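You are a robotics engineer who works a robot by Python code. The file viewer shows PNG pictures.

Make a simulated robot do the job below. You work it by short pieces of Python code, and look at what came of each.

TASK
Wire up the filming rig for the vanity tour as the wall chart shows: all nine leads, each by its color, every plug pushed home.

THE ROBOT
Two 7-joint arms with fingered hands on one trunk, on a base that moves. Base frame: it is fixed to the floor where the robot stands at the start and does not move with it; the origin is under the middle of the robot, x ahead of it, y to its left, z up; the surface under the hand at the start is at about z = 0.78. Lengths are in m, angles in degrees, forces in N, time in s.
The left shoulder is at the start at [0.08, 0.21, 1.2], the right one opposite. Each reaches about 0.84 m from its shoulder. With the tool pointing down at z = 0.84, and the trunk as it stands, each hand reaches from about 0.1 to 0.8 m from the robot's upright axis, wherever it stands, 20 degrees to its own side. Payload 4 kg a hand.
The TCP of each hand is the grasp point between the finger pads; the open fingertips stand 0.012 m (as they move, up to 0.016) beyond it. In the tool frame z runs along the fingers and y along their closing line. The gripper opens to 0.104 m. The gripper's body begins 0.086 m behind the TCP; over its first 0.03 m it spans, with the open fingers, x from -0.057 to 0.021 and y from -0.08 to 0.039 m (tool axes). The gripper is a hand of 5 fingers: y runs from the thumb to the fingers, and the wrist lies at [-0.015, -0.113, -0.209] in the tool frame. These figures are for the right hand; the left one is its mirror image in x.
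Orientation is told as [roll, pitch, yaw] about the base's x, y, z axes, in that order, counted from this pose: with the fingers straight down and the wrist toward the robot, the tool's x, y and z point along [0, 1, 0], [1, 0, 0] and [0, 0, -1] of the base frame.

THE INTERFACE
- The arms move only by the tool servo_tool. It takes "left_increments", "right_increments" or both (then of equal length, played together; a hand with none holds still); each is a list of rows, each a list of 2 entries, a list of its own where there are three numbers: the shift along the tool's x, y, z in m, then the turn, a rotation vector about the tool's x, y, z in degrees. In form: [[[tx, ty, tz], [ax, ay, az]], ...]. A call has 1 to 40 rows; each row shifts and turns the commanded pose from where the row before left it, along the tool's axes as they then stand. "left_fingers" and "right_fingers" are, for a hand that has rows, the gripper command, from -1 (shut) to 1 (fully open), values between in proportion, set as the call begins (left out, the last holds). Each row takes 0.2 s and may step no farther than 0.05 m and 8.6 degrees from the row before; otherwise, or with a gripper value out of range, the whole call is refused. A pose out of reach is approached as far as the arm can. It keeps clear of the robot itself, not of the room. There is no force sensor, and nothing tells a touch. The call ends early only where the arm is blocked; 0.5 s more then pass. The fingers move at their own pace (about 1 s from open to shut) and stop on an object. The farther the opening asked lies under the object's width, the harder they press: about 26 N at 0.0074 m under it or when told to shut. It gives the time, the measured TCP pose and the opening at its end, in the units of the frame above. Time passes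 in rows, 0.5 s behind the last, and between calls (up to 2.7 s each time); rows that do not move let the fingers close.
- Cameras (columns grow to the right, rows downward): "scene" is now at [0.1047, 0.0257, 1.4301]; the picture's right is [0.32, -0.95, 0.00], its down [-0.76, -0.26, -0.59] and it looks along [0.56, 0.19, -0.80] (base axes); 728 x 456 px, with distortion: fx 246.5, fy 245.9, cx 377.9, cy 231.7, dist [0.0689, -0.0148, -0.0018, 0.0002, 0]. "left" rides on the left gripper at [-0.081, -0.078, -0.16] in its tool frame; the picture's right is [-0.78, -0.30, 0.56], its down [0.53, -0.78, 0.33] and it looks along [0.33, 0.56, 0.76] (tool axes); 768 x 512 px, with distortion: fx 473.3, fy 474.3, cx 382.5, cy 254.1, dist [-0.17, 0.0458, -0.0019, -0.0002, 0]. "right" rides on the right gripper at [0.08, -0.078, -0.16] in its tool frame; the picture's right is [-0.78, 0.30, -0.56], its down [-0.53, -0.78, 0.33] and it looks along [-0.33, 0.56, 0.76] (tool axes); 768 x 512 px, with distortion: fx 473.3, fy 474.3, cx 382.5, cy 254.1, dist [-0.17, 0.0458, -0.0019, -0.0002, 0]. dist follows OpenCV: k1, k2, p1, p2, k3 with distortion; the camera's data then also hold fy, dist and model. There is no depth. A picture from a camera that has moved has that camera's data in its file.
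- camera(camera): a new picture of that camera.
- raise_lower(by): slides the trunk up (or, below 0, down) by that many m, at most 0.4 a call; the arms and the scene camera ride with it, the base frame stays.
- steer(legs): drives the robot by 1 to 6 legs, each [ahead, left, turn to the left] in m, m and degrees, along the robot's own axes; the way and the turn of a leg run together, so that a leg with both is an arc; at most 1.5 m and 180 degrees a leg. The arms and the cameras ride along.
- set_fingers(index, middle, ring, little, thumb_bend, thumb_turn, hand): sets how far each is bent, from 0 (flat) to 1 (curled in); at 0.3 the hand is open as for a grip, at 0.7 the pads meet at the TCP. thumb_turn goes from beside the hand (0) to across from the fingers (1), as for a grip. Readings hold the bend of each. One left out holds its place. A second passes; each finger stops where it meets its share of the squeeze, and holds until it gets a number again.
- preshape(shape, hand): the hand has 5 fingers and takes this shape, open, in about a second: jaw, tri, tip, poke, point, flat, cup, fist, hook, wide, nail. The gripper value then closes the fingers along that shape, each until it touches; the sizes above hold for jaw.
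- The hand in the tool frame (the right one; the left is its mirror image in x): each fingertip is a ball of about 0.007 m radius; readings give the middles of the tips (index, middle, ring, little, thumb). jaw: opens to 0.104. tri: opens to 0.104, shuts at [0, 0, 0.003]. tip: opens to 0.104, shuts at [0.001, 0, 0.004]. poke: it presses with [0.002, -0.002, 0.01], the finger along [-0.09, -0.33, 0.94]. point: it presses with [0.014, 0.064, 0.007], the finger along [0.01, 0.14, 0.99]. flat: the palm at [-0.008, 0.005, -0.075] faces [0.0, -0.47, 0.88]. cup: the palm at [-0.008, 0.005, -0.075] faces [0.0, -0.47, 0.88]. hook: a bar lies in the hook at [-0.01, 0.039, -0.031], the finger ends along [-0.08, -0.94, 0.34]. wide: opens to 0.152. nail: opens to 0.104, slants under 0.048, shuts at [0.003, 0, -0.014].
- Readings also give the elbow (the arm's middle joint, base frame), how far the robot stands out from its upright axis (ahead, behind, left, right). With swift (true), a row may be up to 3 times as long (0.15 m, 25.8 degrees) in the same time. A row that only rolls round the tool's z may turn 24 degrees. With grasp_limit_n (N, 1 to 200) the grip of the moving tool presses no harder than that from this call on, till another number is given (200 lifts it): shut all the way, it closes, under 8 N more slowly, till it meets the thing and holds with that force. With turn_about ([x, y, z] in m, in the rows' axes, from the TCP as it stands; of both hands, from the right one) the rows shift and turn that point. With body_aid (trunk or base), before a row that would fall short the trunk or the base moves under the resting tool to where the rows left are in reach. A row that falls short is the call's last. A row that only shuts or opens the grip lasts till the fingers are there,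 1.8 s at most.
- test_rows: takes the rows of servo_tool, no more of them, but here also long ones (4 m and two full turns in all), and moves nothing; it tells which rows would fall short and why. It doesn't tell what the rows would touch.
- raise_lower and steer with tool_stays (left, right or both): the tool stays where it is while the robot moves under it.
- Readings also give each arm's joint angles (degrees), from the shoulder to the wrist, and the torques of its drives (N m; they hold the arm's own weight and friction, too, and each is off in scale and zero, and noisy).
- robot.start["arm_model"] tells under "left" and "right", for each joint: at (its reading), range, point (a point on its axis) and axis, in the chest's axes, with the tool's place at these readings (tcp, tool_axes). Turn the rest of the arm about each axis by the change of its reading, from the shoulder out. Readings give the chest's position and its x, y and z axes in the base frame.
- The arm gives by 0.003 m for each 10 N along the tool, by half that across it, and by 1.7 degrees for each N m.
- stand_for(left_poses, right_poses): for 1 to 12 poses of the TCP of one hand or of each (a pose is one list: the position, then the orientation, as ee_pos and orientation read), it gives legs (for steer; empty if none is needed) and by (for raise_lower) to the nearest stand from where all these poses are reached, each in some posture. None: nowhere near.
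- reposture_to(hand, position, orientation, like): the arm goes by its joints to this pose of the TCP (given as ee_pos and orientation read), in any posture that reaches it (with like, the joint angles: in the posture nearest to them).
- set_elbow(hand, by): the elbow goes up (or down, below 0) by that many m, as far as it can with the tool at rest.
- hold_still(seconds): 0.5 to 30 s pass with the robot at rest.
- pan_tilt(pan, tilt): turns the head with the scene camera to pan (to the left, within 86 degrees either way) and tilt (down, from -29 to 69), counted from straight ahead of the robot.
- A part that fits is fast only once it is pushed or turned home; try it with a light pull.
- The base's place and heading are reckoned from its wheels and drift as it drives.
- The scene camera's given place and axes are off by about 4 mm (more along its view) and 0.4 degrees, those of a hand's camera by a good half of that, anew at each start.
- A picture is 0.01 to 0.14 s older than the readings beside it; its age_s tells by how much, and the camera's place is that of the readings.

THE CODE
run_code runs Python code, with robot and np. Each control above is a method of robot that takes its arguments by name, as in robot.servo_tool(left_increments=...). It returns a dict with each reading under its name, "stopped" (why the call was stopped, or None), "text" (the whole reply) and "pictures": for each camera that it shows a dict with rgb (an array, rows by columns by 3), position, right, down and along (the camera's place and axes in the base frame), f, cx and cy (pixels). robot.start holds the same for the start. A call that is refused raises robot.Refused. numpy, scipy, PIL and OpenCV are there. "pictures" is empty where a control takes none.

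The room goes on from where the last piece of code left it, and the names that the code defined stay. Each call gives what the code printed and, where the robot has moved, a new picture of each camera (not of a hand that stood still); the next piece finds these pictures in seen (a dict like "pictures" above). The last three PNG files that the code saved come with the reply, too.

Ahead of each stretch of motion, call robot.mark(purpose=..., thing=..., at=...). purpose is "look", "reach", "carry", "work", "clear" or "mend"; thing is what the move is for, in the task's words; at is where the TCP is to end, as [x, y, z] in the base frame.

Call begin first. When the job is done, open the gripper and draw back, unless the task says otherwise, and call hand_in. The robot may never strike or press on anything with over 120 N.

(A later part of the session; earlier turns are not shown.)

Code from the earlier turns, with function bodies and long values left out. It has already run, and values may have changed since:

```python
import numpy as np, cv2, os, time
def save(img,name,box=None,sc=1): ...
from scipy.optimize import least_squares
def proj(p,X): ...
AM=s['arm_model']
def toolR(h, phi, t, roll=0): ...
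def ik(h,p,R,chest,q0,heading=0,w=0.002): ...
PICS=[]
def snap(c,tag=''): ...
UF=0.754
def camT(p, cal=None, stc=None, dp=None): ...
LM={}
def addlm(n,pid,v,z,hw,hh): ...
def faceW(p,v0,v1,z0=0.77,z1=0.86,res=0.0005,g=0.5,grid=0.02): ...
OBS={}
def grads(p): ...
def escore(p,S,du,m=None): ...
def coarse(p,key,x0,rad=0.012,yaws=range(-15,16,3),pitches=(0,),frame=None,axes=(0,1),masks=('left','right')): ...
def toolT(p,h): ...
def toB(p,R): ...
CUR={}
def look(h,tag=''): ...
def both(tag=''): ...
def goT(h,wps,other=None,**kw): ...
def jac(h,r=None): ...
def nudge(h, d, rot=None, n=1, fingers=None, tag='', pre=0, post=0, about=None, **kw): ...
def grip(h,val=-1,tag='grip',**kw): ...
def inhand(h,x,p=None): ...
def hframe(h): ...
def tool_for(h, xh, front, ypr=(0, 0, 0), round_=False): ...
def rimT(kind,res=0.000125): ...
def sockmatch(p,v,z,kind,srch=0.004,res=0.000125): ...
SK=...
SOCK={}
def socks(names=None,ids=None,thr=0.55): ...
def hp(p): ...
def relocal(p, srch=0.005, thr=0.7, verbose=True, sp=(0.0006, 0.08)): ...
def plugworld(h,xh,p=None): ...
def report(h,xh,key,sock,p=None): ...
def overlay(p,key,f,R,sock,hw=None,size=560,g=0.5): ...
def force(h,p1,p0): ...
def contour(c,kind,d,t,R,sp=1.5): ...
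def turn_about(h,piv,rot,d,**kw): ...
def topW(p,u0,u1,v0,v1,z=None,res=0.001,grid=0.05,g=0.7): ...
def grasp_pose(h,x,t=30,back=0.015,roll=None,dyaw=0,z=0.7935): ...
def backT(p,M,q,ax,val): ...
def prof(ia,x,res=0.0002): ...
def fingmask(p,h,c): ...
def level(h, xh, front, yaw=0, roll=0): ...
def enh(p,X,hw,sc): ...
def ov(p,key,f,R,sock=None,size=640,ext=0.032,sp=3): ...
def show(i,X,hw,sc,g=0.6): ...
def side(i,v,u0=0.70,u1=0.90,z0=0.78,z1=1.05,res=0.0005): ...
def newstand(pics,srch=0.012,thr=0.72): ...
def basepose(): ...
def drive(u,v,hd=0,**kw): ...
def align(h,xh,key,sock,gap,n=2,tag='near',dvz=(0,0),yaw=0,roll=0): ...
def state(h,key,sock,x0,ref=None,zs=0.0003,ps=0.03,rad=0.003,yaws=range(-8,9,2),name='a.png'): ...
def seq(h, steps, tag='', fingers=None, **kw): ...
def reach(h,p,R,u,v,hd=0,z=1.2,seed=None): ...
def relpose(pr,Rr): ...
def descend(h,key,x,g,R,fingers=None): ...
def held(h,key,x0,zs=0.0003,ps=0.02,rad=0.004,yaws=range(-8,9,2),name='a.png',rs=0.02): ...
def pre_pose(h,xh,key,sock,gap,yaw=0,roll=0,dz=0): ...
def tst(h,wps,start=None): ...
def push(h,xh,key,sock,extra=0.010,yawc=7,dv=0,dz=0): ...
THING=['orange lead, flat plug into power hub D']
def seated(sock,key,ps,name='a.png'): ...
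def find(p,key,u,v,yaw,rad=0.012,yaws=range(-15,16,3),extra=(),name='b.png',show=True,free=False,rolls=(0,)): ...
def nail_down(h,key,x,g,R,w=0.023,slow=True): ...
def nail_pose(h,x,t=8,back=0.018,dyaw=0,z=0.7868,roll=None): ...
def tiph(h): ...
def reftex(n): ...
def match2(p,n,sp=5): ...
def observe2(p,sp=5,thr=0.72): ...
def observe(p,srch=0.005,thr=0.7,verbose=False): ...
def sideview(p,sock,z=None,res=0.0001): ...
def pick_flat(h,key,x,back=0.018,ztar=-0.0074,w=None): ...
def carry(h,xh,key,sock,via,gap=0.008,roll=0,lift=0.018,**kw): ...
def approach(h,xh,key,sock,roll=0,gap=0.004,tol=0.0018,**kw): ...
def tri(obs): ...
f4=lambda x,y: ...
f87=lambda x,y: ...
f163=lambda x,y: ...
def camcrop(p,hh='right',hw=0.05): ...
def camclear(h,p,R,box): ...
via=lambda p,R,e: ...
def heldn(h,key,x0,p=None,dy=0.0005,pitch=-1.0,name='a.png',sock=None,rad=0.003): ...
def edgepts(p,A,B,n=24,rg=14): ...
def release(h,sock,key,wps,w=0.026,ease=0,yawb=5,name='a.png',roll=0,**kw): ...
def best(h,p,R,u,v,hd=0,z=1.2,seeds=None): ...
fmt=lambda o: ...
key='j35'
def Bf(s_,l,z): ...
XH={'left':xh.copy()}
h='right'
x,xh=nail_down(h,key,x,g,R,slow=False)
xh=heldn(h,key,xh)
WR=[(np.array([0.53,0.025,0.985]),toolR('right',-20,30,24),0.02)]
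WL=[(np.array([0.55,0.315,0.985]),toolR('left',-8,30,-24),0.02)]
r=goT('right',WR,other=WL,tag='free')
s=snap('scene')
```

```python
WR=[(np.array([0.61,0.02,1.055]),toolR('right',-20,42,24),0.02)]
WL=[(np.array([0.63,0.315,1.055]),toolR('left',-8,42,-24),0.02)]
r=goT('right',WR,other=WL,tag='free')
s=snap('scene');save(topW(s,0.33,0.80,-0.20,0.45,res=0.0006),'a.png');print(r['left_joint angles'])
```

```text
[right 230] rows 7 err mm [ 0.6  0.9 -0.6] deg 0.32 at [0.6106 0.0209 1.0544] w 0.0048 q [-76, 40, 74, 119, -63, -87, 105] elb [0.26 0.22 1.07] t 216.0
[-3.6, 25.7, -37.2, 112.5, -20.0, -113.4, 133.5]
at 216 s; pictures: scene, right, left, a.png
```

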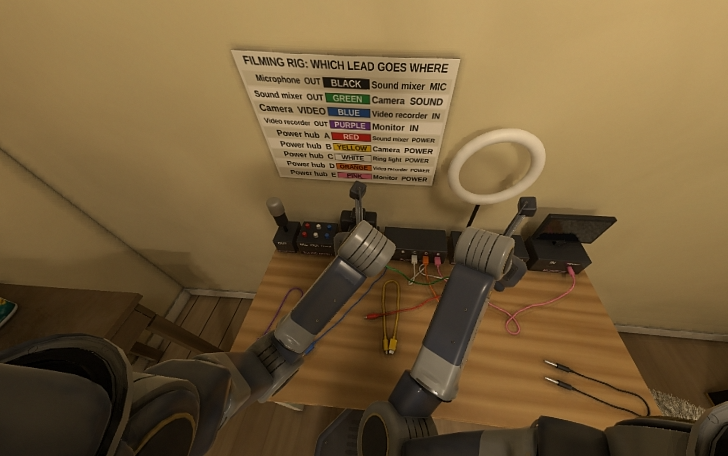

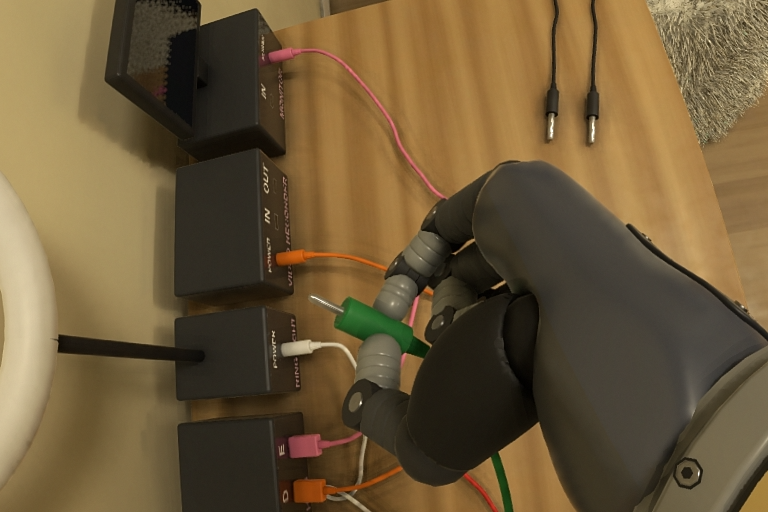

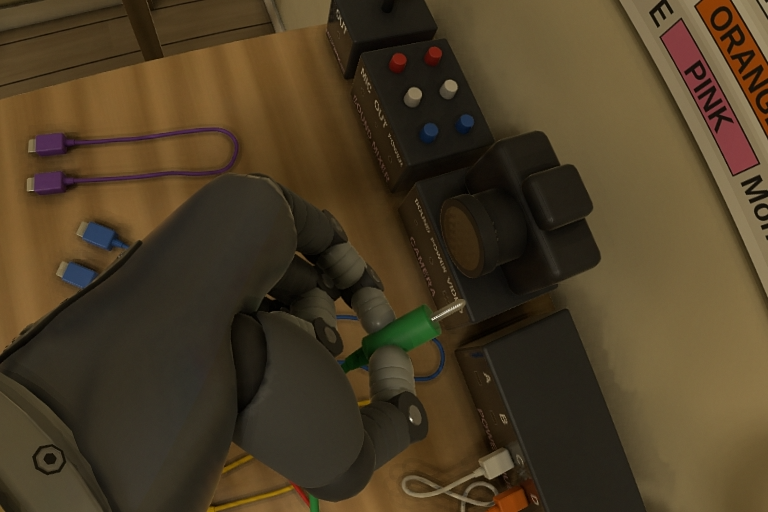

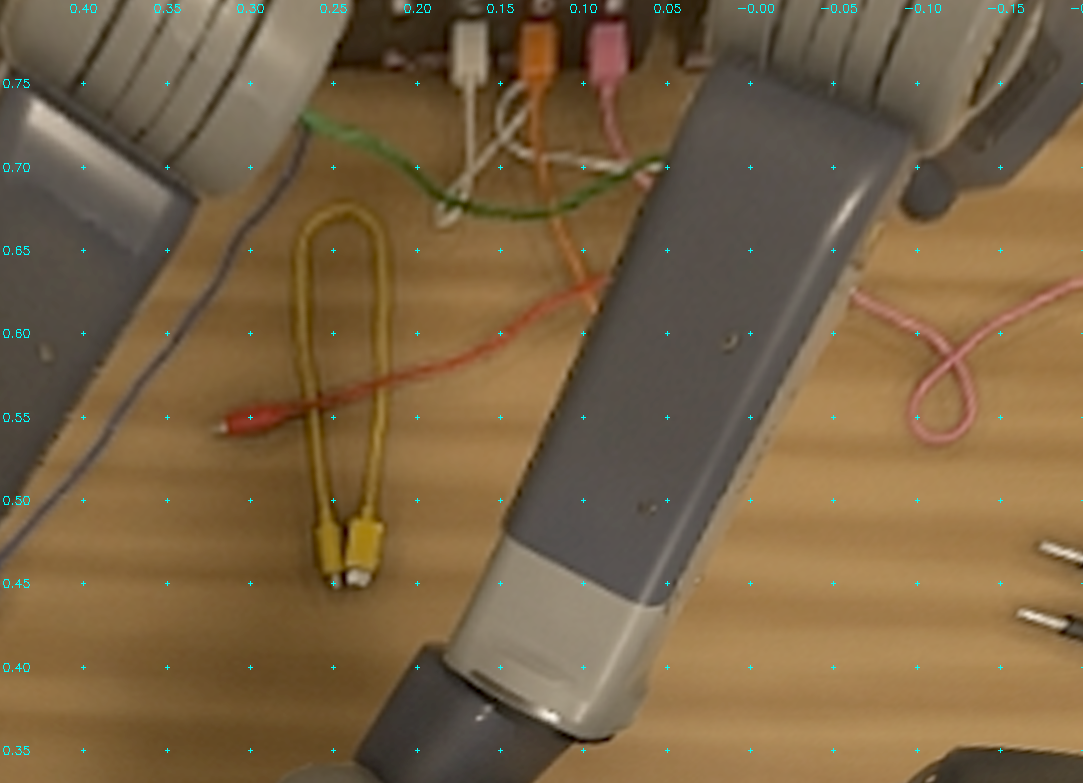

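```python
print({n:(round(l['v'],4),round(l['z'],4),l['hw'],l['hh'],l['src']) for n,l in LM.items()}); print(SK)
L=[]
for p in PICS:
    if p['cam']=='scene':continue
    c=camT(p);P=np.array([[UF,0.49,0.8186],[UF,0.57,0.8186],[UF,0.645,0.8186]]);uv=proj(c,P);d=P-c['position'];ok=[]
    for q,e in zip(uv,d):
        good=10<q[0]<758 and 10<q[1]<502 and e@c['along']/np.linalg.norm(e)>0.65 and e[0]>0 and (p['r'][p['cam']+'_shape']=='jaw' or fingmask(p,p['cam'],c)[int(q[1]),int(q[0])]==0)
        ok.append(round(e[0]/np.linalg.norm(e)**2,2) if good else 0)
    if max(ok)>0 and all(np.linalg.norm(c['position']-l[2])>0.01 for l in L): L.append((p['id'],p['cam'],c['position'],ok))
for l in sorted(L,key=lambda l:-sum(l[3]))[:14]: print(l[0],l[1],l[2].round(2),l[3])
```

```text
{'tA': (np.float64(0.2501), np.float64(0.8392), 0.009, 0.009, 7), 'tB': (np.float64(0.2099), np.float64(0.839), 0.009, 0.009, 7), 'tC': (np.float64(0.1698), np.float64(0.8386), 0.009, 0.009, 7), 'tD': (np.float64(0.1299), np.float64(0.8385), 0.009, 0.009, 7), 'tE': (np.float64(0.0898), np.float64(0.8382), 0.009, 0.009, 7), 'hubP': (np.float64(0.1895), np.float64(0.7901), 0.028, 0.008, 7), 'hubH': (np.float64(0.1403), np.float64(0.7901), 0.018, 0.008, 7), 'ringP': (np.float64(0.0), np.float64(0.8389), 0.02, 0.007, 9), 'ringN': (np.float64(-0.0001), np.float64(0.79), 0.036, 0.007, 9), 'monI': (np.float64(-0.2752), np.float64(0.8389), 0.011, 0.009, 9), 'monN': (np.float64(-0.3052), np.float64(0.7904), 0.036, 0.008, 9), 'recP': (np.float64(-0.0899), np.float64(0.8392), 0.02, 0.007, 11), 'recI': (np.float64(-0.1304), np.float64(0.8391), 0.011, 0.009, 11), 'recO': (np.float64(-0.1699), np.float64(0.8389), 0.018, 0.009, 11), 'recV': (np.float64(-0.0879), np.float64(0.7899), 0.019, 0.007, 11), 'recR': (np.float64(-0.1516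), np.float64(0.7895), 0.04, 0.007, 11), 'camP': (np.float64(0.3707), np.float64(0.8394), 0.019, 0.007, 5), 'camV': (np.float64(0.3307), np.float64(0.8394), 0.019, 0.007, 5), 'camN': (np.float64(0.3701), np.float64(0.7903), 0.035, 0.008, 5)}
{'A': (0.25, ('f', 7.0, 3.3)), 'B': (0.21, ('f', 7.0, 3.3)), 'C': (0.17, ('f', 7.0, 3.3)), 'D': (0.13, ('f', 7.0, 3.3)), 'E': (0.09, ('f', 7.0, 3.3)), 'ring': (0, ('r', 3.9)), 'recP': (-0.09, ('r', 3.9)), 'recI': (-0.13, ('f', 8.1, 3.5)), 'recO': (-0.17, ('f', 8.1, 3.5)), 'monI': (-0.276, ('f', 8.1, 3.5)), 'monP': (-0.336, ('r', 3.9)), 'camV': (0.331, ('f', 8.1, 3.5)), 'camP': (0.371, ('r', 3.9)), 'camS': (0.411, ('r', 2.9))}
98 left [0.39 0.73 1.06] [np.float64(1.45), np.float64(1.67), np.float64(1.83)]
162 right [0.63 0.51 0.96] [np.float64(3.4), 0, 0]
139 right [0.54 0.53 0.97] [np.float64(3.05), 0, 0]
156 right [0.63 0.51 0.98] [np.float64(3.03), 0, 0]
1 left [0.3  0.19 1.19] [np.float64(1.04), np.float64(0.93), np.float64(0.82)]
5 left [0.42 0.24 1.19] [np.float64(1.06), np.float64(0.93), np.float64(0.8)]
137 right [0.53 0.53 1.01] [np.float64(2.57), 0, 0]
7 left [0.46 0.18 1.18] [np.float64(0.93), np.float64(0.79), np.float64(0.67)]
170 left [0.39 0.52 1.06] [np.float64(1.91), 0, 0]
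229 left [0.58 0.32 1.24] [np.float64(0.72), np.float64(0.63), np.float64(0.55)]
188 left [ 0.52 -0.07  0.97] [np.float64(0.62), np.float64(0.5), np.float64(0.41)]
200 left [ 0.55 -0.13  0.96] [np.float64(0.46), np.float64(0.37), np.float64(0.31)]
226 left [0.54 0.32 1.18] [np.float64(1.06), 0, 0]
3 right [ 0.23 -0.35  1.01] [np.float64(0.52), np.float64(0.45), 0]
at 216 s; pictures: none, as the robot has not moved
```

```python
THING[0]='green lead, first plug into Sound mixer OUT'
robot.mark(purpose="carry",thing='green lead, first plug to Sound mixer OUT',at=toB(np.array([0.733,0.53,0.806]),np.eye(3))[0].tolist())
drive(0.152,0.40,0)
a,b=both('stand');newstand([a,b])
WL=[(np.array([0.615,0.525,0.86]),toolR('left',0,14,-8),0.03)]
WR=[(np.array([0.585,0.27,0.89]),toolR('right',-10,16,24),0.03)]
r=goT('left',WL,other=WR,tag='before');print(r['right_joint angles'])
a=CUR['left'];relocal(a);relocal(CUR['right'])
save(np.vstack([faceW(p,0.40,0.70,res=0.00025) for p in (a,PICS[98],PICS[162])]),'a.png')
```

```text
leg [0.002 0.155 0.   ] base now [ 0.156  0.401 -0.317] t 218.1
 pic 232 left 3 labels, med res 0.11 dp [-0.1 -0.2  0.1]
 pic 233 right 11 labels, med res 0.07 dp [ 0.  -0.2  0.1]
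stand 6 [2.6 3.2] 0.13
[left 234] rows 8 err mm [-1.1  0.8 -0.1] deg 0.36 at [0.6139 0.5258 0.8599] w 0.0039 q [1, 19, -38, 83, -20, -105, 127] elb [0.32 0.62 1.01] t 220.8
[-85.3, 32.6, 86.7, 100.3, -47.4, -87.6, 99.5]
pic 234 no labels
pic 235 right labels 5 shift mm [-0.5 -0.4 -0.4] rot [ 0.03  0.07 -0.02] res 0.1
at 221 s; pictures: scene, right, left, a.png
```

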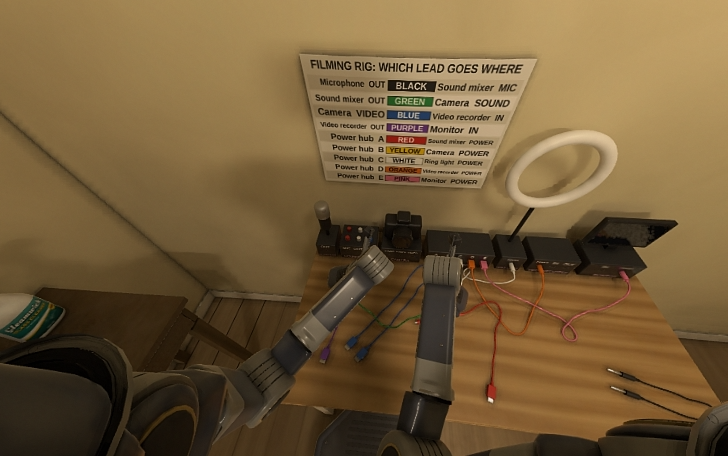

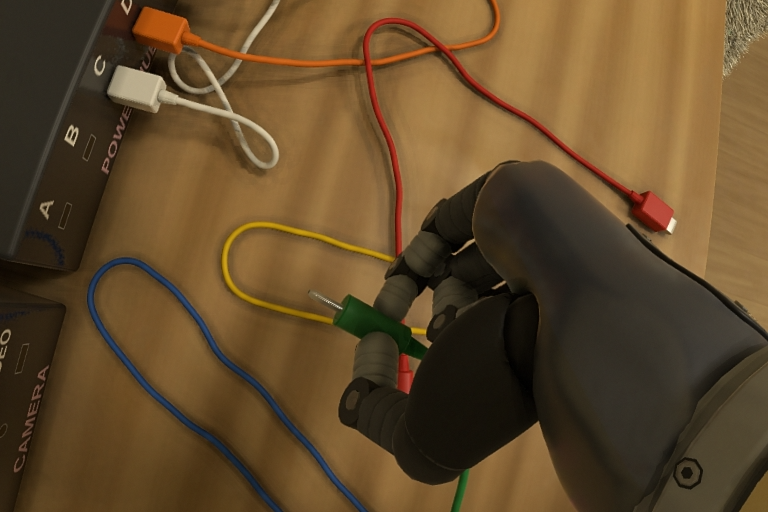

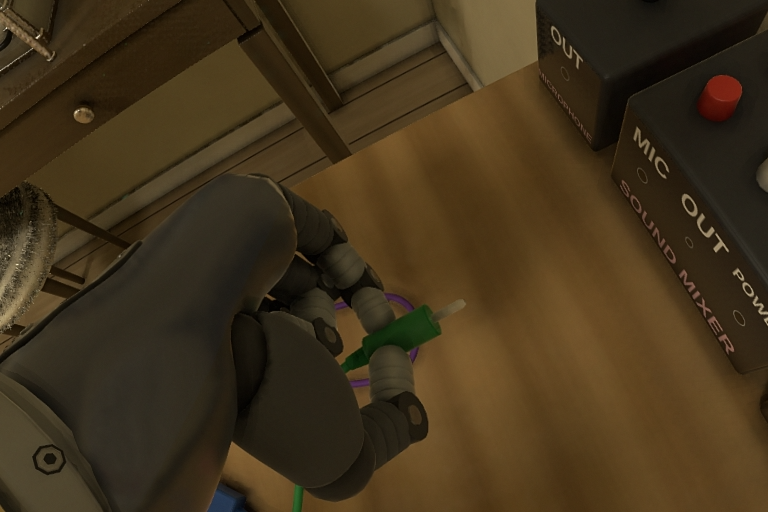

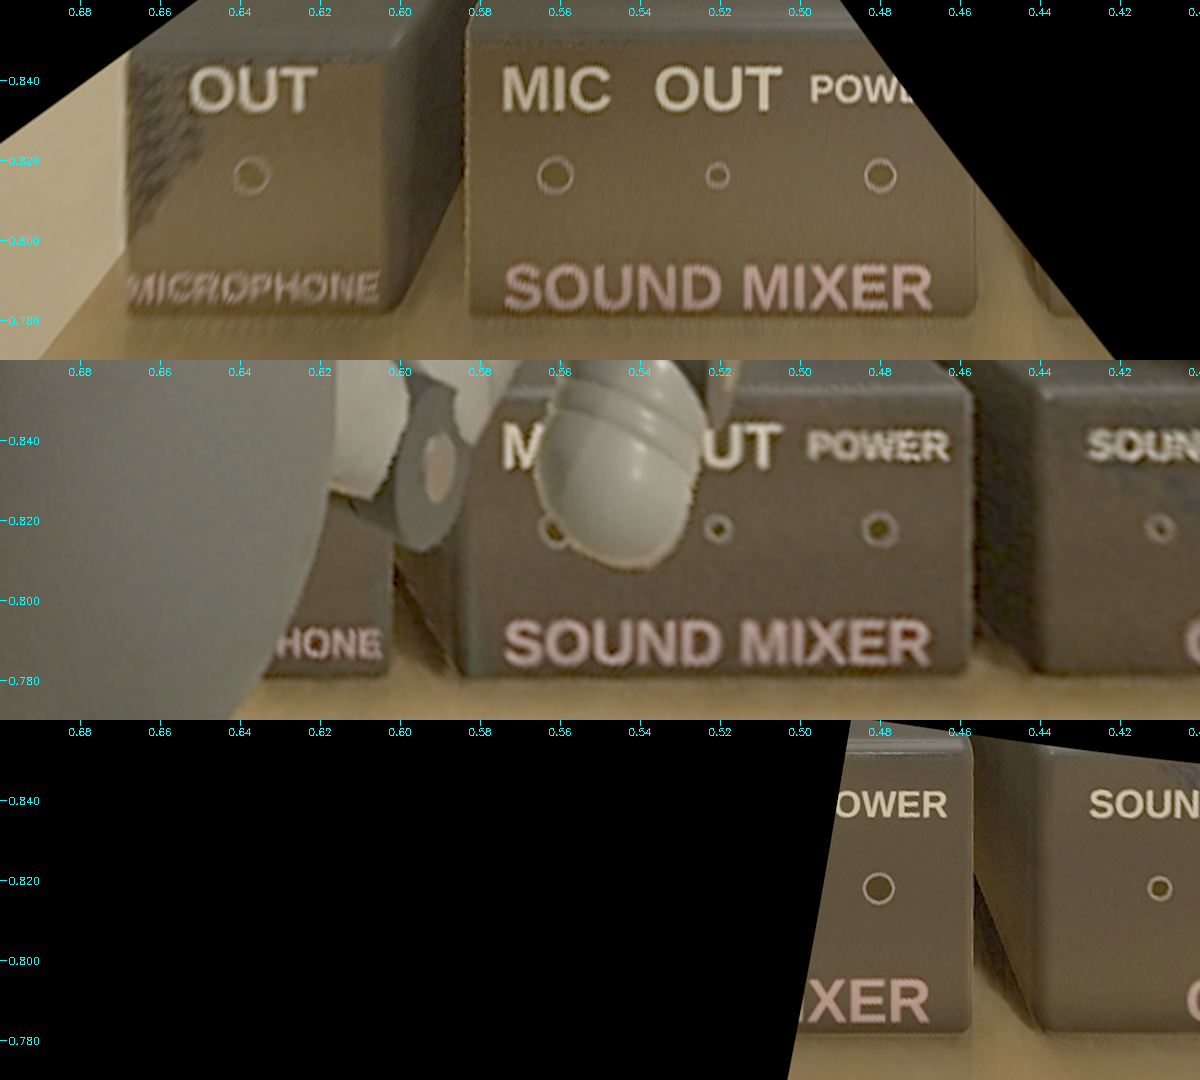

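```python
SK.update({'mixP':(0.4803,('r',3.9)),'mixO':(0.5205,('r',2.9)),'mixM':(0.561,('r',4.4)),'mic':(0.637,('r',4.4))})
ids=[98,139,137,156,162,170,226,229,232,234,5,7]
for i in ids:
    p=PICS[i];n=relocal(p,verbose=False)
    print(i,p['cam'],n,{k:(round(m[0],2),round(m[1]*1e3,1),round(m[2]*1e3,1)) for k in ('camV','camP','camS','mixP','mixO','mixM','mic') for m in [sockmatch(p,SK[k][0],0.818,SK[k][1])] if m and m[0]>0.5})
```

```text
98 left 11 {'camV': (0.54, np.float32(329.6), np.float32(817.9)), 'camP': (0.51, np.float32(369.8), np.float32(818.0)), 'camS': (0.62, np.float32(410.0), np.float32(818.2)), 'mixP': (0.72, np.float32(480.0), np.float32(817.9)), 'mixO': (0.57, np.float32(520.5), np.float32(818.1))}
139 right 1 {'camP': (0.73, np.float32(370.1), np.float32(818.2)), 'camS': (0.78, np.float32(410.2), np.float32(818.2)), 'mixP': (0.73, np.float32(480.5), np.float32(818.2)), 'mixO': (0.78, np.float32(520.6), np.float32(818.1))}
137 right 4 {'camV': (0.71, np.float32(329.6), np.float32(818.0)), 'camP': (0.74, np.float32(369.8), np.float32(818.1)), 'camS': (0.74, np.float32(409.9), np.float32(818.0)), 'mixP': (0.75, np.float32(479.9), np.float32(818.0)), 'mixO': (0.81, np.float32(520.0), np.float32(818.0))}
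156 right 4 {'camV': (0.76, np.float32(329.6), np.float32(817.9)), 'camP': (0.77, np.float32(369.8), np.float32(817.8)), 'camS': (0.78, np.float32(410.2), np.float32(817.8)), 'mixP': (0.74, np.float32(480.6), np.float32(817.7))}
162 right 2 {'camV': (0.79, np.float32(329.8), np.float32(818.1)), 'camP': (0.76, np.float32(369.9), np.float32(817.9)), 'camS': (0.77, np.float32(410.1), np.float32(818.0)), 'mixP': (0.71, np.float32(480.4), np.float32(818.0))}
170 left 13 {'mixO': (0.79, np.float32(520.9), np.float32(818.0))}
226 left 9 {'camV': (0.68, np.float32(330.1), np.float32(817.8)), 'camP': (0.77, np.float32(370.2), np.float32(817.7)), 'camS': (0.75, np.float32(410.1), np.float32(817.9)), 'mixP': (0.67, np.float32(480.4), np.float32(817.3)), 'mixO': (0.66, np.float32(520.4), np.float32(817.5))}
229 left 7 {'camS': (0.53, np.float32(410.6), np.float32(817.5))}
232 left 3 {'camP': (0.57, np.float32(369.8), np.float32(817.2)), 'camS': (0.55, np.float32(410.1), np.float32(817.2)), 'mixO': (0.56, np.float32(520.9), np.float32(816.4)), 'mixM': (0.51, np.float32(561.1), np.float32(817.1)), 'mic': (0.52, np.float32(636.8), np.float32(816.1))}
234 left 0 {'mixP': (0.79, np.float32(480.0), np.float32(816.2)), 'mixO': (0.78, np.float32(520.6), np.float32(816.2)), 'mixM': (0.72, np.float32(561.2), np.float32(816.3)), 'mic': (0.66, np.float32(637.2), np.float32(816.3))}
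5 left 9 {'camV': (0.66, np.float32(330.4), np.float32(817.8)), 'camP': (0.62, np.float32(370.8), np.float32(817.7)), 'camS': (0.57, np.float32(410.4), np.float32(817.8))}
7 left 10 {}
at 221 s; pictures: none, as the robot has not moved
```

```python
addlm('mixM',234,0.561,0.838,0.015,0.008);addlm('mixO',234,0.5205,0.838,0.017,0.008);addlm('mixS',234,0.547,0.7885,0.028,0.007);addlm('mixX',234,0.492,0.7885,0.026,0.007)
addlm('micO',234,0.637,0.838,0.017,0.008);addlm('micN',234,0.634,0.7885,0.027,0.006);addlm('mixP',137,0.4803,0.8392,0.019,0.007);addlm('camS',162,0.4125,0.8392,0.016,0.007)
NEW=['mixM','mixO','mixS','mixX','micO','micN','mixP','camS']
ids=[98,139,137,156,162,170,226,229,232,234,5,152]
for i in ids: observe(PICS[i],0.012)
print({i:[n for n in OBS[i] if n in NEW] for i in ids})
def localBA(NEW,ids):
    s_=np.r_[[0.0007]*3,[np.radians(0.08)]*3];n=len(NEW)
    x0=np.r_[np.array([[LM[k]['v'],LM[k]['z']] for k in NEW]).ravel(),np.concatenate([PICS[i].get('dp',np.zeros(6)) for i in ids])]
    def f(x):
        res=[(x[:2*n]-x0[:2*n])/0.01]
        for j,i in enumerate(ids):
            dp=x[2*n+6*j:2*n+6*j+6];o=OBS[i];res.append(dp/s_)
            if not o: continue
            L=np.array([[UF,*(x[2*NEW.index(k):2*NEW.index(k)+2] if k in NEW else (LM[k]['v'],LM[k]['z']))] for k in o])
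            e=(proj(camT(PICS[i],dp=dp),L)-np.array(list(o.values())))/0.25;res.append((e/(1+(e**2).sum(1,keepdims=True)/9)**0.45).ravel())
        return np.concatenate(res)
    x=least_squares(f,x0,x_scale=0.001).x
    for j,k in enumerate(NEW): LM[k]['v'],LM[k]['z']=x[2*j:2*j+2]
    for j,i in enumerate(ids): PICS[i]['dp']=x[2*n+6*j:2*n+6*j+6]
    print({k:((x[2*j:2*j+2]-x0[2*j:2*j+2])*1e3).round(1).tolist() for j,k in enumerate(NEW)})
localBA(NEW,ids)
for i in (98,137,162,226,232,234):
    p=PICS[i];n=relocal(p,verbose=i==234)
    print(i,n,{k:(round(float(m[1])*1e3,1),round(float(m[2])*1e3,1)) for k in ('camV','camP','camS','mixP','mixO','mixM','mic') for m in [sockmatch(p,SK[k][0],0.818,SK[k][1])] if m and m[0]>0.5})
```

```text
{98: ['mixS', 'mixX', 'mixP', 'camS'], 139: ['mixX', 'mixP'], 137: ['mixO', 'mixX', 'mixP', 'camS'], 156: ['camS'], 162: [], 170: ['mixO'], 226: ['mixX', 'mixP', 'camS'], 229: ['mixM', 'mixO', 'mixS', 'mixX', 'micN', 'mixP', 'camS'], 232: ['mixM', 'mixO', 'mixS', 'micO', 'micN', 'mixP', 'camS'], 234: ['mixM', 'mixO', 'mixS', 'mixX', 'micO', 'micN'], 5: ['camS'], 152: ['mixS', 'mixX', 'mixP', 'camS']}
{'mixM': [-0.3, 1.0], 'mixO': [-0.0, 1.1], 'mixS': [-0.1, 1.4], 'mixX': [0.2, 1.4], 'micO': [-0.8, 1.0], 'micN': [-0.7, 1.2], 'mixP': [0.2, 0.0], 'camS': [-0.1, -0.1]}
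98 15 {'camV': (329.6, 817.9), 'camP': (369.8, 818.0), 'camS': (410.0, 818.2), 'mixP': (480.0, 817.9), 'mixO': (520.4, 818.2)}
137 8 {'camV': (329.6, 818.0), 'camP': (369.9, 818.1), 'camS': (410.0, 818.0), 'mixP': (480.2, 817.9), 'mixO': (520.4, 818.0)}
162 2 {'camV': (329.8, 818.1), 'camP': (369.9, 817.9), 'camS': (410.1, 818.0), 'mixP': (480.4, 818.0)}
226 12 {'camV': (330.1, 817.8), 'camP': (370.3, 817.7), 'camS': (410.1, 817.9), 'mixP': (480.6, 817.4), 'mixO': (520.6, 817.6)}
232 10 {'camP': (369.8, 817.3), 'camS': (410.2, 817.3), 'mixO': (520.9, 816.7), 'mixM': (561.0, 817.5), 'mic': (636.6, 816.6)}
pic 234 left labels 6 shift mm [ 0.6  0.3 -0.5] rot [ 0.    0.03 -0.01] res 0.16
234 6 {'mixP': (480.3, 817.4), 'mixO': (520.6, 817.4), 'mixM': (560.9, 817.4), 'mic': (636.3, 817.4)}
at 221 s; pictures: none, as the robot has not moved
```

```python
for k,v in dict(camV=.3298,camP=.3700,camS=.4101,mixP=.4803,mixO=.5205,mixM=.5608,mic=.6362).items(): SOCK[k]=np.array([UF,v,0.8185])
CAMB=([0.80,0.305,0.856],[0.86,0.435,0.955]);CAMF=([0.805,0.343,0.95],[0.855,0.397,0.985]);MICP=([0.78,0.61,0.856],[0.84,0.665,1.01])
h='left';key='j35';ROLL=-10
xh=heldn(h,key,XH['left'],dy=0.0003,name='b.png')
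e2=pre_pose(h,xh,key,'mixO',-0.022,roll=ROLL,yaw=3);print([round(camclear(h,*e2,B),3) for B in (CAMB,CAMF,MICP)])
e=pre_pose(h,xh,key,'mixO',0.012,roll=ROLL);W=[(e[0]+[-0.02,0,0.008],e[1],0.025),e+(0.012,)];print(tst(h,W+[e2]))
r=goT(h,W,tag='pre');relocal(CUR[h])
xh=heldn(h,key,xh,dy=0.0003,sock='mixO')
```

```text
j35 pos [21.3 -1.8 10.7] ypr [ 0.8 -1.  -2.8] sd [0.08 0.09 0.1 ] [0.3 0.2 0. ] med|e| [0.29] n [115]
  pinch at [ 1.1 -2.1 10.4] tips mid [ 1.1 -1.8 14.3]
[np.float64(0.033), np.float64(0.053), np.float64(0.119)]
(8, True, 'every row is in reach')
[left 236] rows 7 err mm [ 3.2  0.2 -1.1] deg 0.64 at [0.7104 0.521  0.8069] w 0.0039 q [-7, 39, -32, 46, -7, -91, 124] elb [0.41 0.59 1.06] t 222.7
pic 236 no labels
j35 pos [21.9 -2.1 11.2] ypr [-0.1 -1.  -2.8] sd [0.15 0.07 0.1 ] [0.3 0.2 0. ] med|e| [0.39] n [126]
  pinch at [ 1.1 -2.  10.7] tips mid [ 1.1 -1.8 14.3]
tip-socket mm [-8.3 -0.2 -0.4] front gap 21.6 ypr [ -0.7  -0.3 -12.2]
at 223 s; pictures: scene, left, b.png, a.png
```

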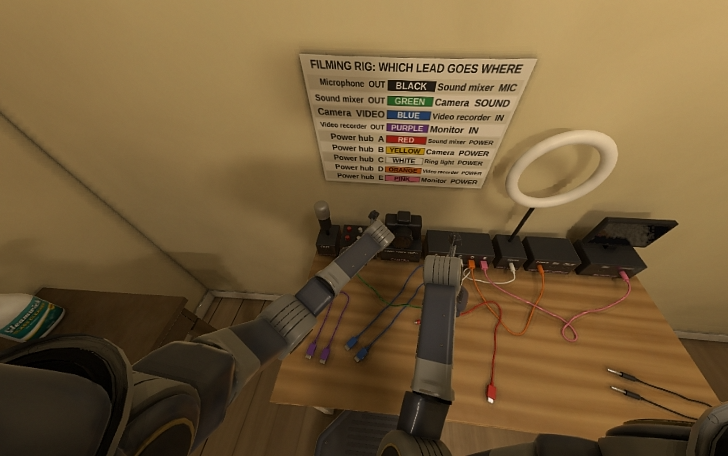

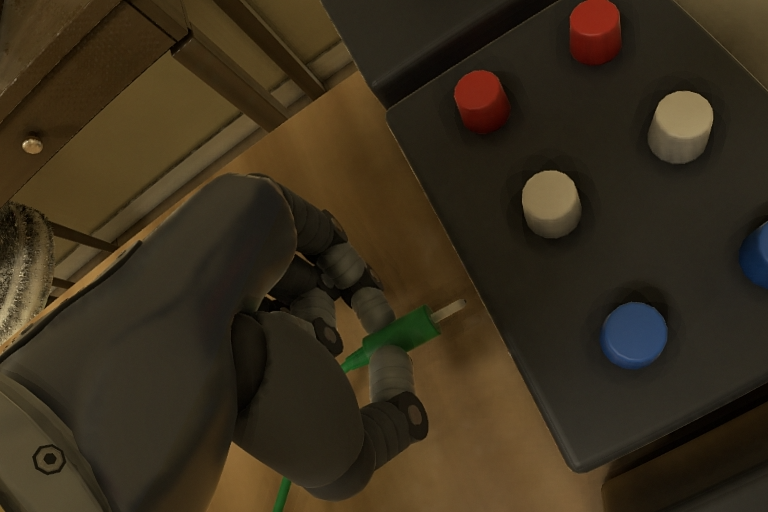

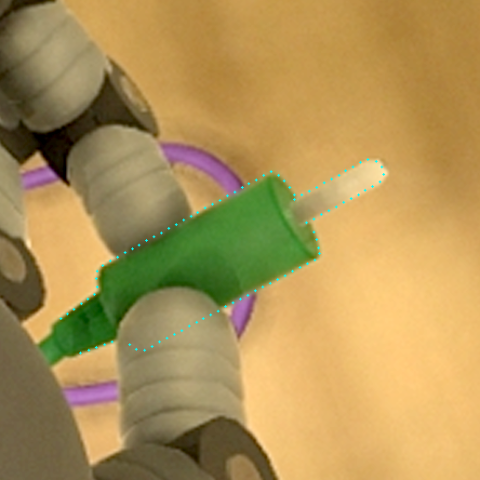

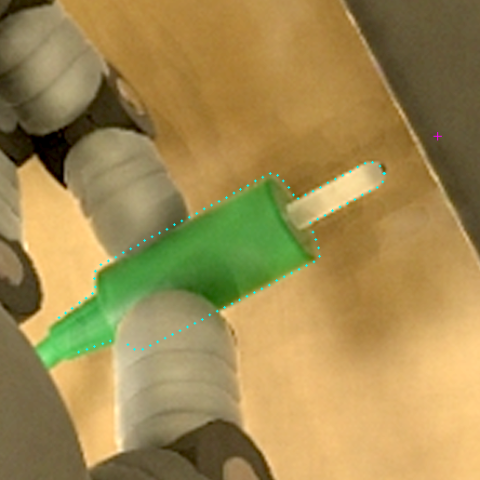

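```python
LASTDP={'left':PICS[234]['dp'].copy(),'right':PICS[235]['dp'].copy()}
def loc(h,verbose=False):
    p=CUR[h];n=relocal(p,verbose=verbose)
    if n>=2: LASTDP[h]=p['dp'].copy()
    elif n==0: p['dp']=LASTDP[h].copy()
    return n
def after(h,xh,key,sock,REF):
    loc(h);force(h,CUR[h],REF);report(h,xh,key,sock);f,Rp=plugworld(h,xh)
    print('tips',(np.array(CUR[h]['r'][h+'_fingertips'])[[0,4]]*1e3).tolist())
    save(np.hstack([ov(CUR[h],key,f,Rp,sock,size=560),ov(CUR[h],key,SOCK[sock],np.eye(3),sock,size=560)]),'a.png')
loc(h)
REF=push(h,xh,key,'mixO',extra=0.009,yawc=3)
after(h,xh,key,'mixO',REF)
```

```text
tip-socket mm [-7.7  0.  -0.9] front gap 21.0 ypr [ -0.7  -0.3 -12.2]
[left 238] asked [30.  -2.7  1.2] moved [22.1 -2.2  1. ] turn [-0.3  0.9  4.3] at [0.7325 0.5188 0.8079] w 0.0042 t 224.9
force on plug (u,v,z) [12.  -3.2  0.3] resid [-0.28  0.86 -0.27 -0.76  0.03 -0.   -0.04]
tip-socket mm [14.6  0.6 -0.6] front gap -1.3 ypr [  3.6   0.6 -12.5]
tips [[-3.9, 8.3, -13.5], [-0.8, -12.4, -16.299999999999997]]
at 225 s; pictures: scene, left, a.png
```

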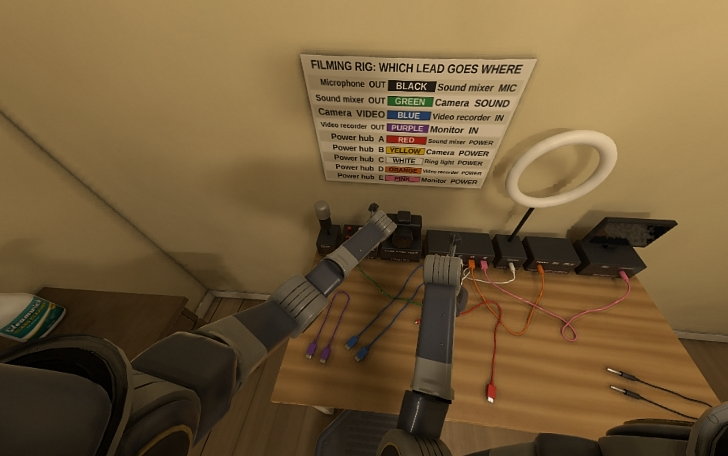

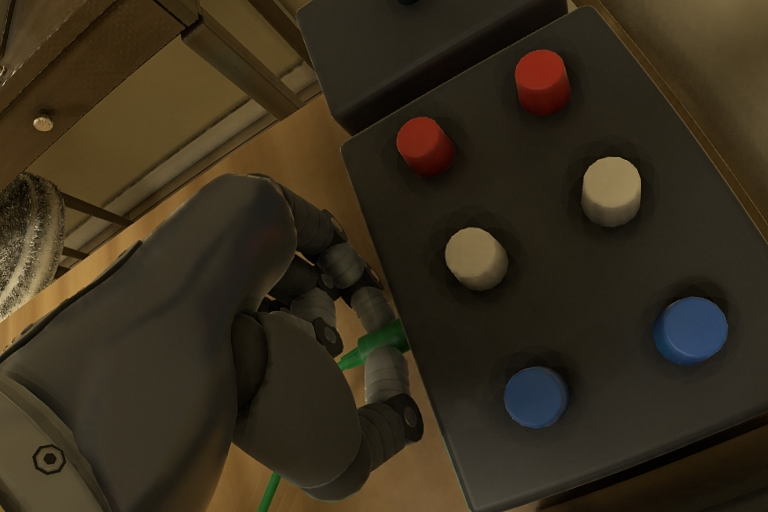

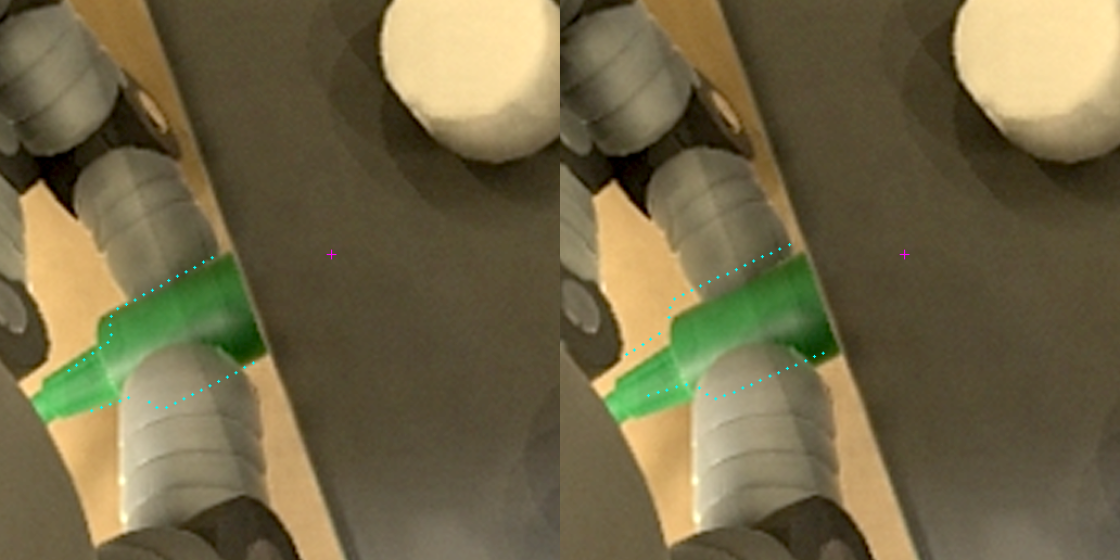

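```python
seq(h,[([-0.012,0,0],[0,0,-3.5],3,SOCK['mixO'])],tag='pull')
after(h,xh,key,'mixO',REF)
rng=np.random.default_rng(0)
SEEDS=[[-40,40,45,70,-60,-70,90],[-30,24,3,94,-44,-98,100],[0,35,0,80,10,-60,0],[40,30,-30,90,60,-80,-70],[20,30,0,90,0,-60,-100],[70,30,-60,90,60,-80,-130],[-70,30,60,90,-60,-80,130]]
def bestS(h,p,R,u,v,hd=0,z=1.3): return best(h,np.array(p),R,u,v,hd,z,seeds=SEEDS)
T={'camS':('right',[0.742,0.41,0.806],toolR('right',0,8,10)),'mixP':('right',[0.742,0.48,0.806],toolR('right',0,8,14)),'redbar':('right',[0.549,0.295,0.7725],toolR('right',103,8,-2)),
 'redusbR':('right',[0.36,0.15,0.7925],toolR('right',165,30,0)),'redusbL':('left',[0.36,0.15,0.7925],toolR('left',165,30,0)),'A':('right',[0.745,0.25,0.826],toolR('right',-5,30,0)),
 'yelusbR':('right',[0.475,0.23,0.7925],toolR('right',178,30,0)),'yelusbL':('left',[0.475,0.23,0.7925],toolR('left',178,30,0)),'yelbarR':('right',[0.475,0.26,0.7725],toolR('right',185,8,0)),'yelbarL':('left',[0.475,0.26,0.7725],toolR('left',185,8,0)),
 'camP':('right',[0.742,0.37,0.806],toolR('right',0,8,12))}
for st in [(0.152,0.40,0,1.3),(0.152,0.40,20,1.3),(0.10,0.44,20,1.3)]:
    print(st)
    for k,(hh,p_,R_) in T.items(): print('  ',k,fmt(bestS(hh,p_,R_,*st)))
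```

```text
[left 240] asked [-12.1   1.3   0. ] moved [-1.2  0.1  0.8] turn [-0.1 -0.7 -3.8] at [0.7314 0.5189 0.8087] w 0.0041 t 225.9
force on plug (u,v,z) [-6.  -1.4  3.1] resid [ 0.03  0.57 -0.36 -0.39  0.1  -0.03  0.08]
tip-socket mm [13.3 -1.7  0.7] front gap -0.0 ypr [ -0.2  -0.1 -12.6]
tips [[-3.9, 8.3, -13.5], [-4.1000000000000005, -12.4, -14.6]]
(0.152, 0.4, 0, 1.3)
   camS --
   mixP --
   redbar --
   redusbR [91, 56, -129, 80, 106, -68, -78] m16
   redusbL [-45, 43, -36, 26, 77, -65, -56] m24
   A [-46, 41, 55, 45, -82, -65, 133] m39
   yelusbR [55, 41, -94, 61, 91, -83, -73] m32
   yelusbL [-23, 41, -41, 32, 78, -68, -56] m30
   yelbarR [70, 35, -105, 78, 75, -70, -81] m37
   yelbarL [-5, 22, -54, 64, 49, -53, -43] m62
   camP [-31, 60, 45, 8, -69, -73, 128] m6
(0.152, 0.4, 20, 1.3)
   camS [-35, 52, 72, 40, -81, -74, 116] m38
   mixP [-32, 56, 67, 27, -79, -75, 127] m25
   redbar --
   redusbR --
   redusbL --
   A [-46, 31, 74, 67, -77, -63, 123] m49
   yelusbR [90, 52, -120, 73, 105, -72, -76] m17
   yelusbL --
   yelbarR --
   yelbarL [-34, 36, -47, 45, 63, -51, -53] m43
   camP [-36, 49, 76, 50, -77, -71, 107] m44
(0.1, 0.44, 20, 1.3)
   camS [-20, 54, 62, 28, -79, -73, 116] m26
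   mixP [-16, 59, 52, 12, -72, -73, 128] m10
   redbar --
   redusbR --
   redusbL --
   A [-28, 35, 64, 58, -78, -58, 120] m52
   yelusbR [84, 48, -103, 59, 98, -85, -82] m23
   yelusbL --
   yelbarR [55, 5, -13, 77, 31, -105, -112] m10
   yelbarL [-53, 52, -21, 11, 62, -49, -71] m9
   camP [-21, 52, 67, 38, -77, -70, 107] m36
at 226 s; pictures: scene, left, a.png
```

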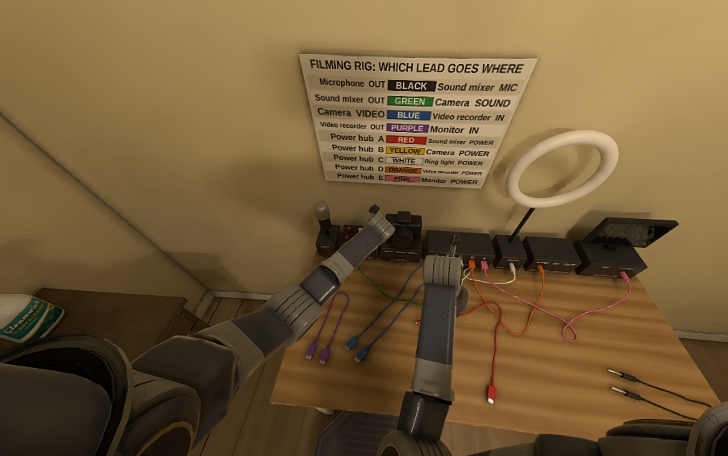

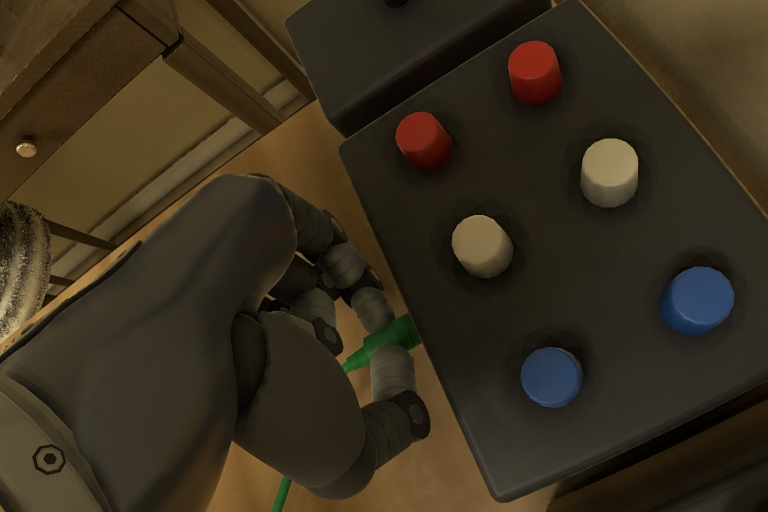

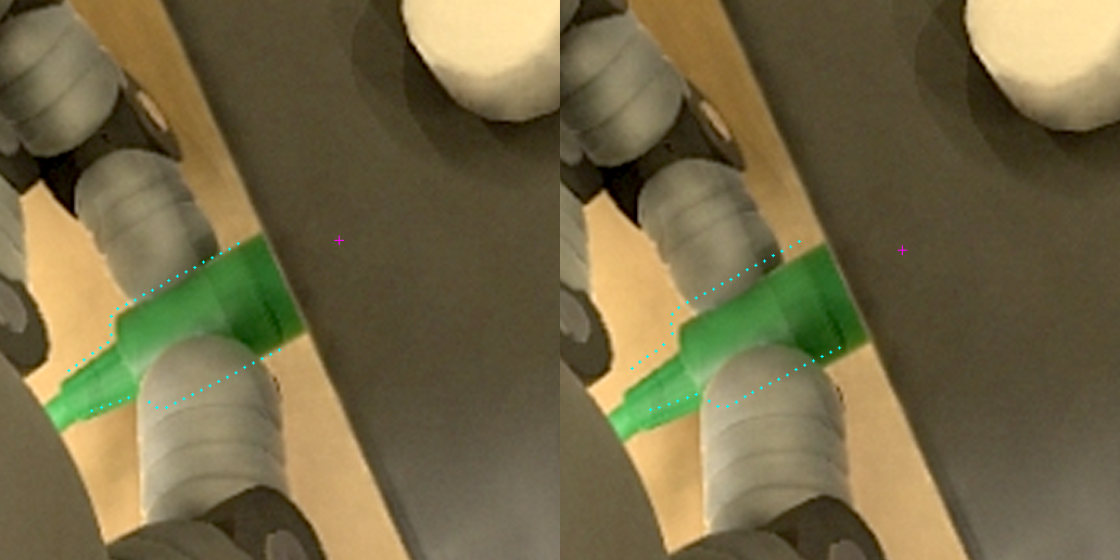

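```python
for st in [(0.152,0.40,20,1.38),(0.152,0.40,20,1.45),(0.152,0.40,0,1.40),(0.152,0.40,10,1.45),(0.06,0.40,20,1.3),(0.06,0.40,20,1.4),(0.152,0.25,20,1.3),(0.152,0.25,20,1.38),(0.152,0.25,0,1.3),(0.152,0.32,30,1.38)]:
    print(st,'redbar R',fmt(bestS('right',[0.549,0.295,0.7725],toolR('right',100,8,-2),*st)),'| mixP',fmt(bestS(*T['mixP'],*st)),'| usbR',fmt(bestS(*T['redusbR'],*st)),'| usbL',fmt(bestS(*T['redusbL'],*st)))
```

```text
(0.152, 0.4, 20, 1.38) redbar R -- | mixP -- | usbR -- | usbL --
(0.152, 0.4, 20, 1.45) redbar R -- | mixP -- | usbR [53, 10, 33, 40, 0, -94, -129] m21 | usbL --
(0.152, 0.4, 0, 1.4) redbar R -- | mixP -- | usbR [52, 6, -14, 54, 25, -100, -108] m15 | usbL --
(0.152, 0.4, 10, 1.45) redbar R -- | mixP -- | usbR [52, 9, 8, 39, 14, -92, -119] m23 | usbL --
(0.06, 0.4, 20, 1.3) redbar R -- | mixP -- | usbR [106, 13, -55, 71, 40, -115, -94] m0 | usbL --
(0.06, 0.4, 20, 1.4) redbar R -- | mixP -- | usbR [61, 15, 3, 44, 19, -101, -112] m14 | usbL --
(0.152, 0.25, 20, 1.3) redbar R -- | mixP -- | usbR -- | usbL [-30, 39, -64, 44, 86, -73, -60] m42
(0.152, 0.25, 20, 1.38) redbar R -- | mixP -- | usbR -- | usbL [-52, 41, -27, 10, 72, -70, -83] m8
(0.152, 0.25, 0, 1.3) redbar R -- | mixP -- | usbR [78, 47, -134, 89, 94, -51, -54] m13 | usbL [4, 28, -75, 63, 78, -70, -50] m45
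(0.152, 0.32, 30, 1.38) redbar R -- | mixP -- | usbR -- | usbL --
at 226 s; pictures: none, as the robot has not moved
```

```python
def scan(h,p,R,u,v,hd=0,z=1.3,n=24,show=3):
    rg=np.array(AM[h]['range']);out=[];miss=[]
    for k in range(n):
        q=rg[:,0]+(rg[:,1]-rg[:,0])*rng.uniform(0.1,0.9,7)
        o=ik(h,np.array(p),R,np.array([u,v,z]),q,heading=hd)
        if o[1]<0.001 and o[2]<1:
            if all(abs(o[0]-w[0]).max()>25 for w in out): out.append(o)
        else: miss.append((round(o[1],3),round(o[2],1)))
    out.sort(key=lambda o:-o[3]);return [fmt(o) for o in out[:show]] or min(miss,key=lambda m:m[0]*1e3+m[1])
for st in [(0.152,0.40,20,1.3),(0.152,0.40,0,1.3),(0.152,0.40,20,1.2),(0.152,0.25,0,1.3)]:
    print(st)
    for y in (70,85,103): print('  R',y,scan('right',[0.549,0.295,0.7725],toolR('right',y,8,-2),*st))
    print('  L 103',scan('left',[0.549,0.295,0.7725],toolR('left',103,8,2),*st))
```

```text
(0.152, 0.4, 20, 1.3)
  R 70 ['[4, -27, -6, 100, -34, -42, 63] m39', '[31, -30, -19, 100, -31, -35, 45] m36', '[-21, -27, 7, 100, 147, 49, -104] m17']
  R 85 ['[6, -28, 0, 101, -11, -34, 29] m38', '[-54, -36, 25, 101, 157, 44, -102] m7', '[83, -42, -28, 101, -162, 37, 130] m2']
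  R 103 ['[18, -26, 2, 99, 24, -39, -24] m40', '[62, -29, -20, 100, -153, 48, 129] m11']
  L 103 (np.float64(0.045), np.float64(15.0))
(0.152, 0.4, 0, 1.3)
  R 70 ['[-6, -12, -18, 91, -32, -48, 60] m54', '[20, -16, -36, 91, -34, -44, 52] m50', '[61, 33, -129, 91, -16, -65, 103] m18']
  R 85 ['[-14, -14, -5, 92, -15, -41, 34] m52', '[29, -18, -35, 92, -12, -38, 15] m48', '[64, 38, -132, 92, -13, -52, 92] m15']
  R 103 ['[-11, -12, 1, 91, 13, -41, -7] m54', '[-41, -14, 24, 91, 12, -39, 3] m52', '[69, 42, -131, 91, -2, -36, 69] m16']
  L 103 (np.float64(0.019), np.float64(6.4))
(0.152, 0.4, 20, 1.2)
  R 70 ['[7, -29, -9, 120, -27, -58, 50] m27', '[-18, -28, 6, 120, 154, 64, -118] m10', '[76, 57, -143, 120, -7, -82, 122] m4']
  R 85 ['[6, -30, 0, 121, -8, -52, 25] m26', '[-71, 63, 146, 121, 11, -54, -72] m1']
  R 103 ['[13, -27, 5, 119, 18, -55, -13] m28', '[-64, 56, 142, 119, 9, -73, -85] m5', '[63, -32, -24, 119, -162, 63, 140] m2']
  L 103 (np.float64(0.028), np.float64(9.4))
(0.152, 0.25, 0, 1.3)
  R 70 ['[-41, 8, -15, 73, -37, -67, 89] m48', '[-7, 12, -57, 73, -30, -71, 95] m44', '[68, -27, -89, 73, -62, -47, 69] m39']
  R 85 ['[-28, 3, -22, 78, -32, -56, 70] m59', '[8, 6, -64, 78, -29, -58, 75] m57', '[62, -21, -86, 78, -44, -42, 48] m45']
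  R 103 ['[-17, 0, -24, 81, -17, -44, 39] m66', '[28, 1, -71, 81, -16, -44, 41] m66', '[58, -12, -85, 81, -18, -40, 22] m49']
  L 103 ['[-9, 52, -76, 21, 85, -94, -136] m19', '[-35, 57, 103, 21, 99, 95, 22] m19', '[-9, 55, -92, 21, -79, 91, 43] m19']
at 226 s; pictures: none, as the robot has not moved
```

```python
release(h,'mixO',key,lambda p,R:[(np.array([0.63,0.54,0.875]),toolR(h,-8,18,-6))],w=0.028,roll=-10)
```

```text
[left 242] rows 9 err mm [-2.9 -0.1 -0.4] deg 0.36 at [0.6271 0.5399 0.8746] w 0.0281 q [7, 16, -41, 89, -25, -100, 118] elb [0.3  0.63 1.01] t 229.0
j35 pos [753.9 520.1 818.5] ypr [ 1.9  0.2 -0. ] sd [0.3  0.1  0.29] [0.4 1.7 0. ] med|e| [0.19] n [95]
SEATED mixO 753.9 labels [6]
at 229 s; pictures: scene, left, a.png
```

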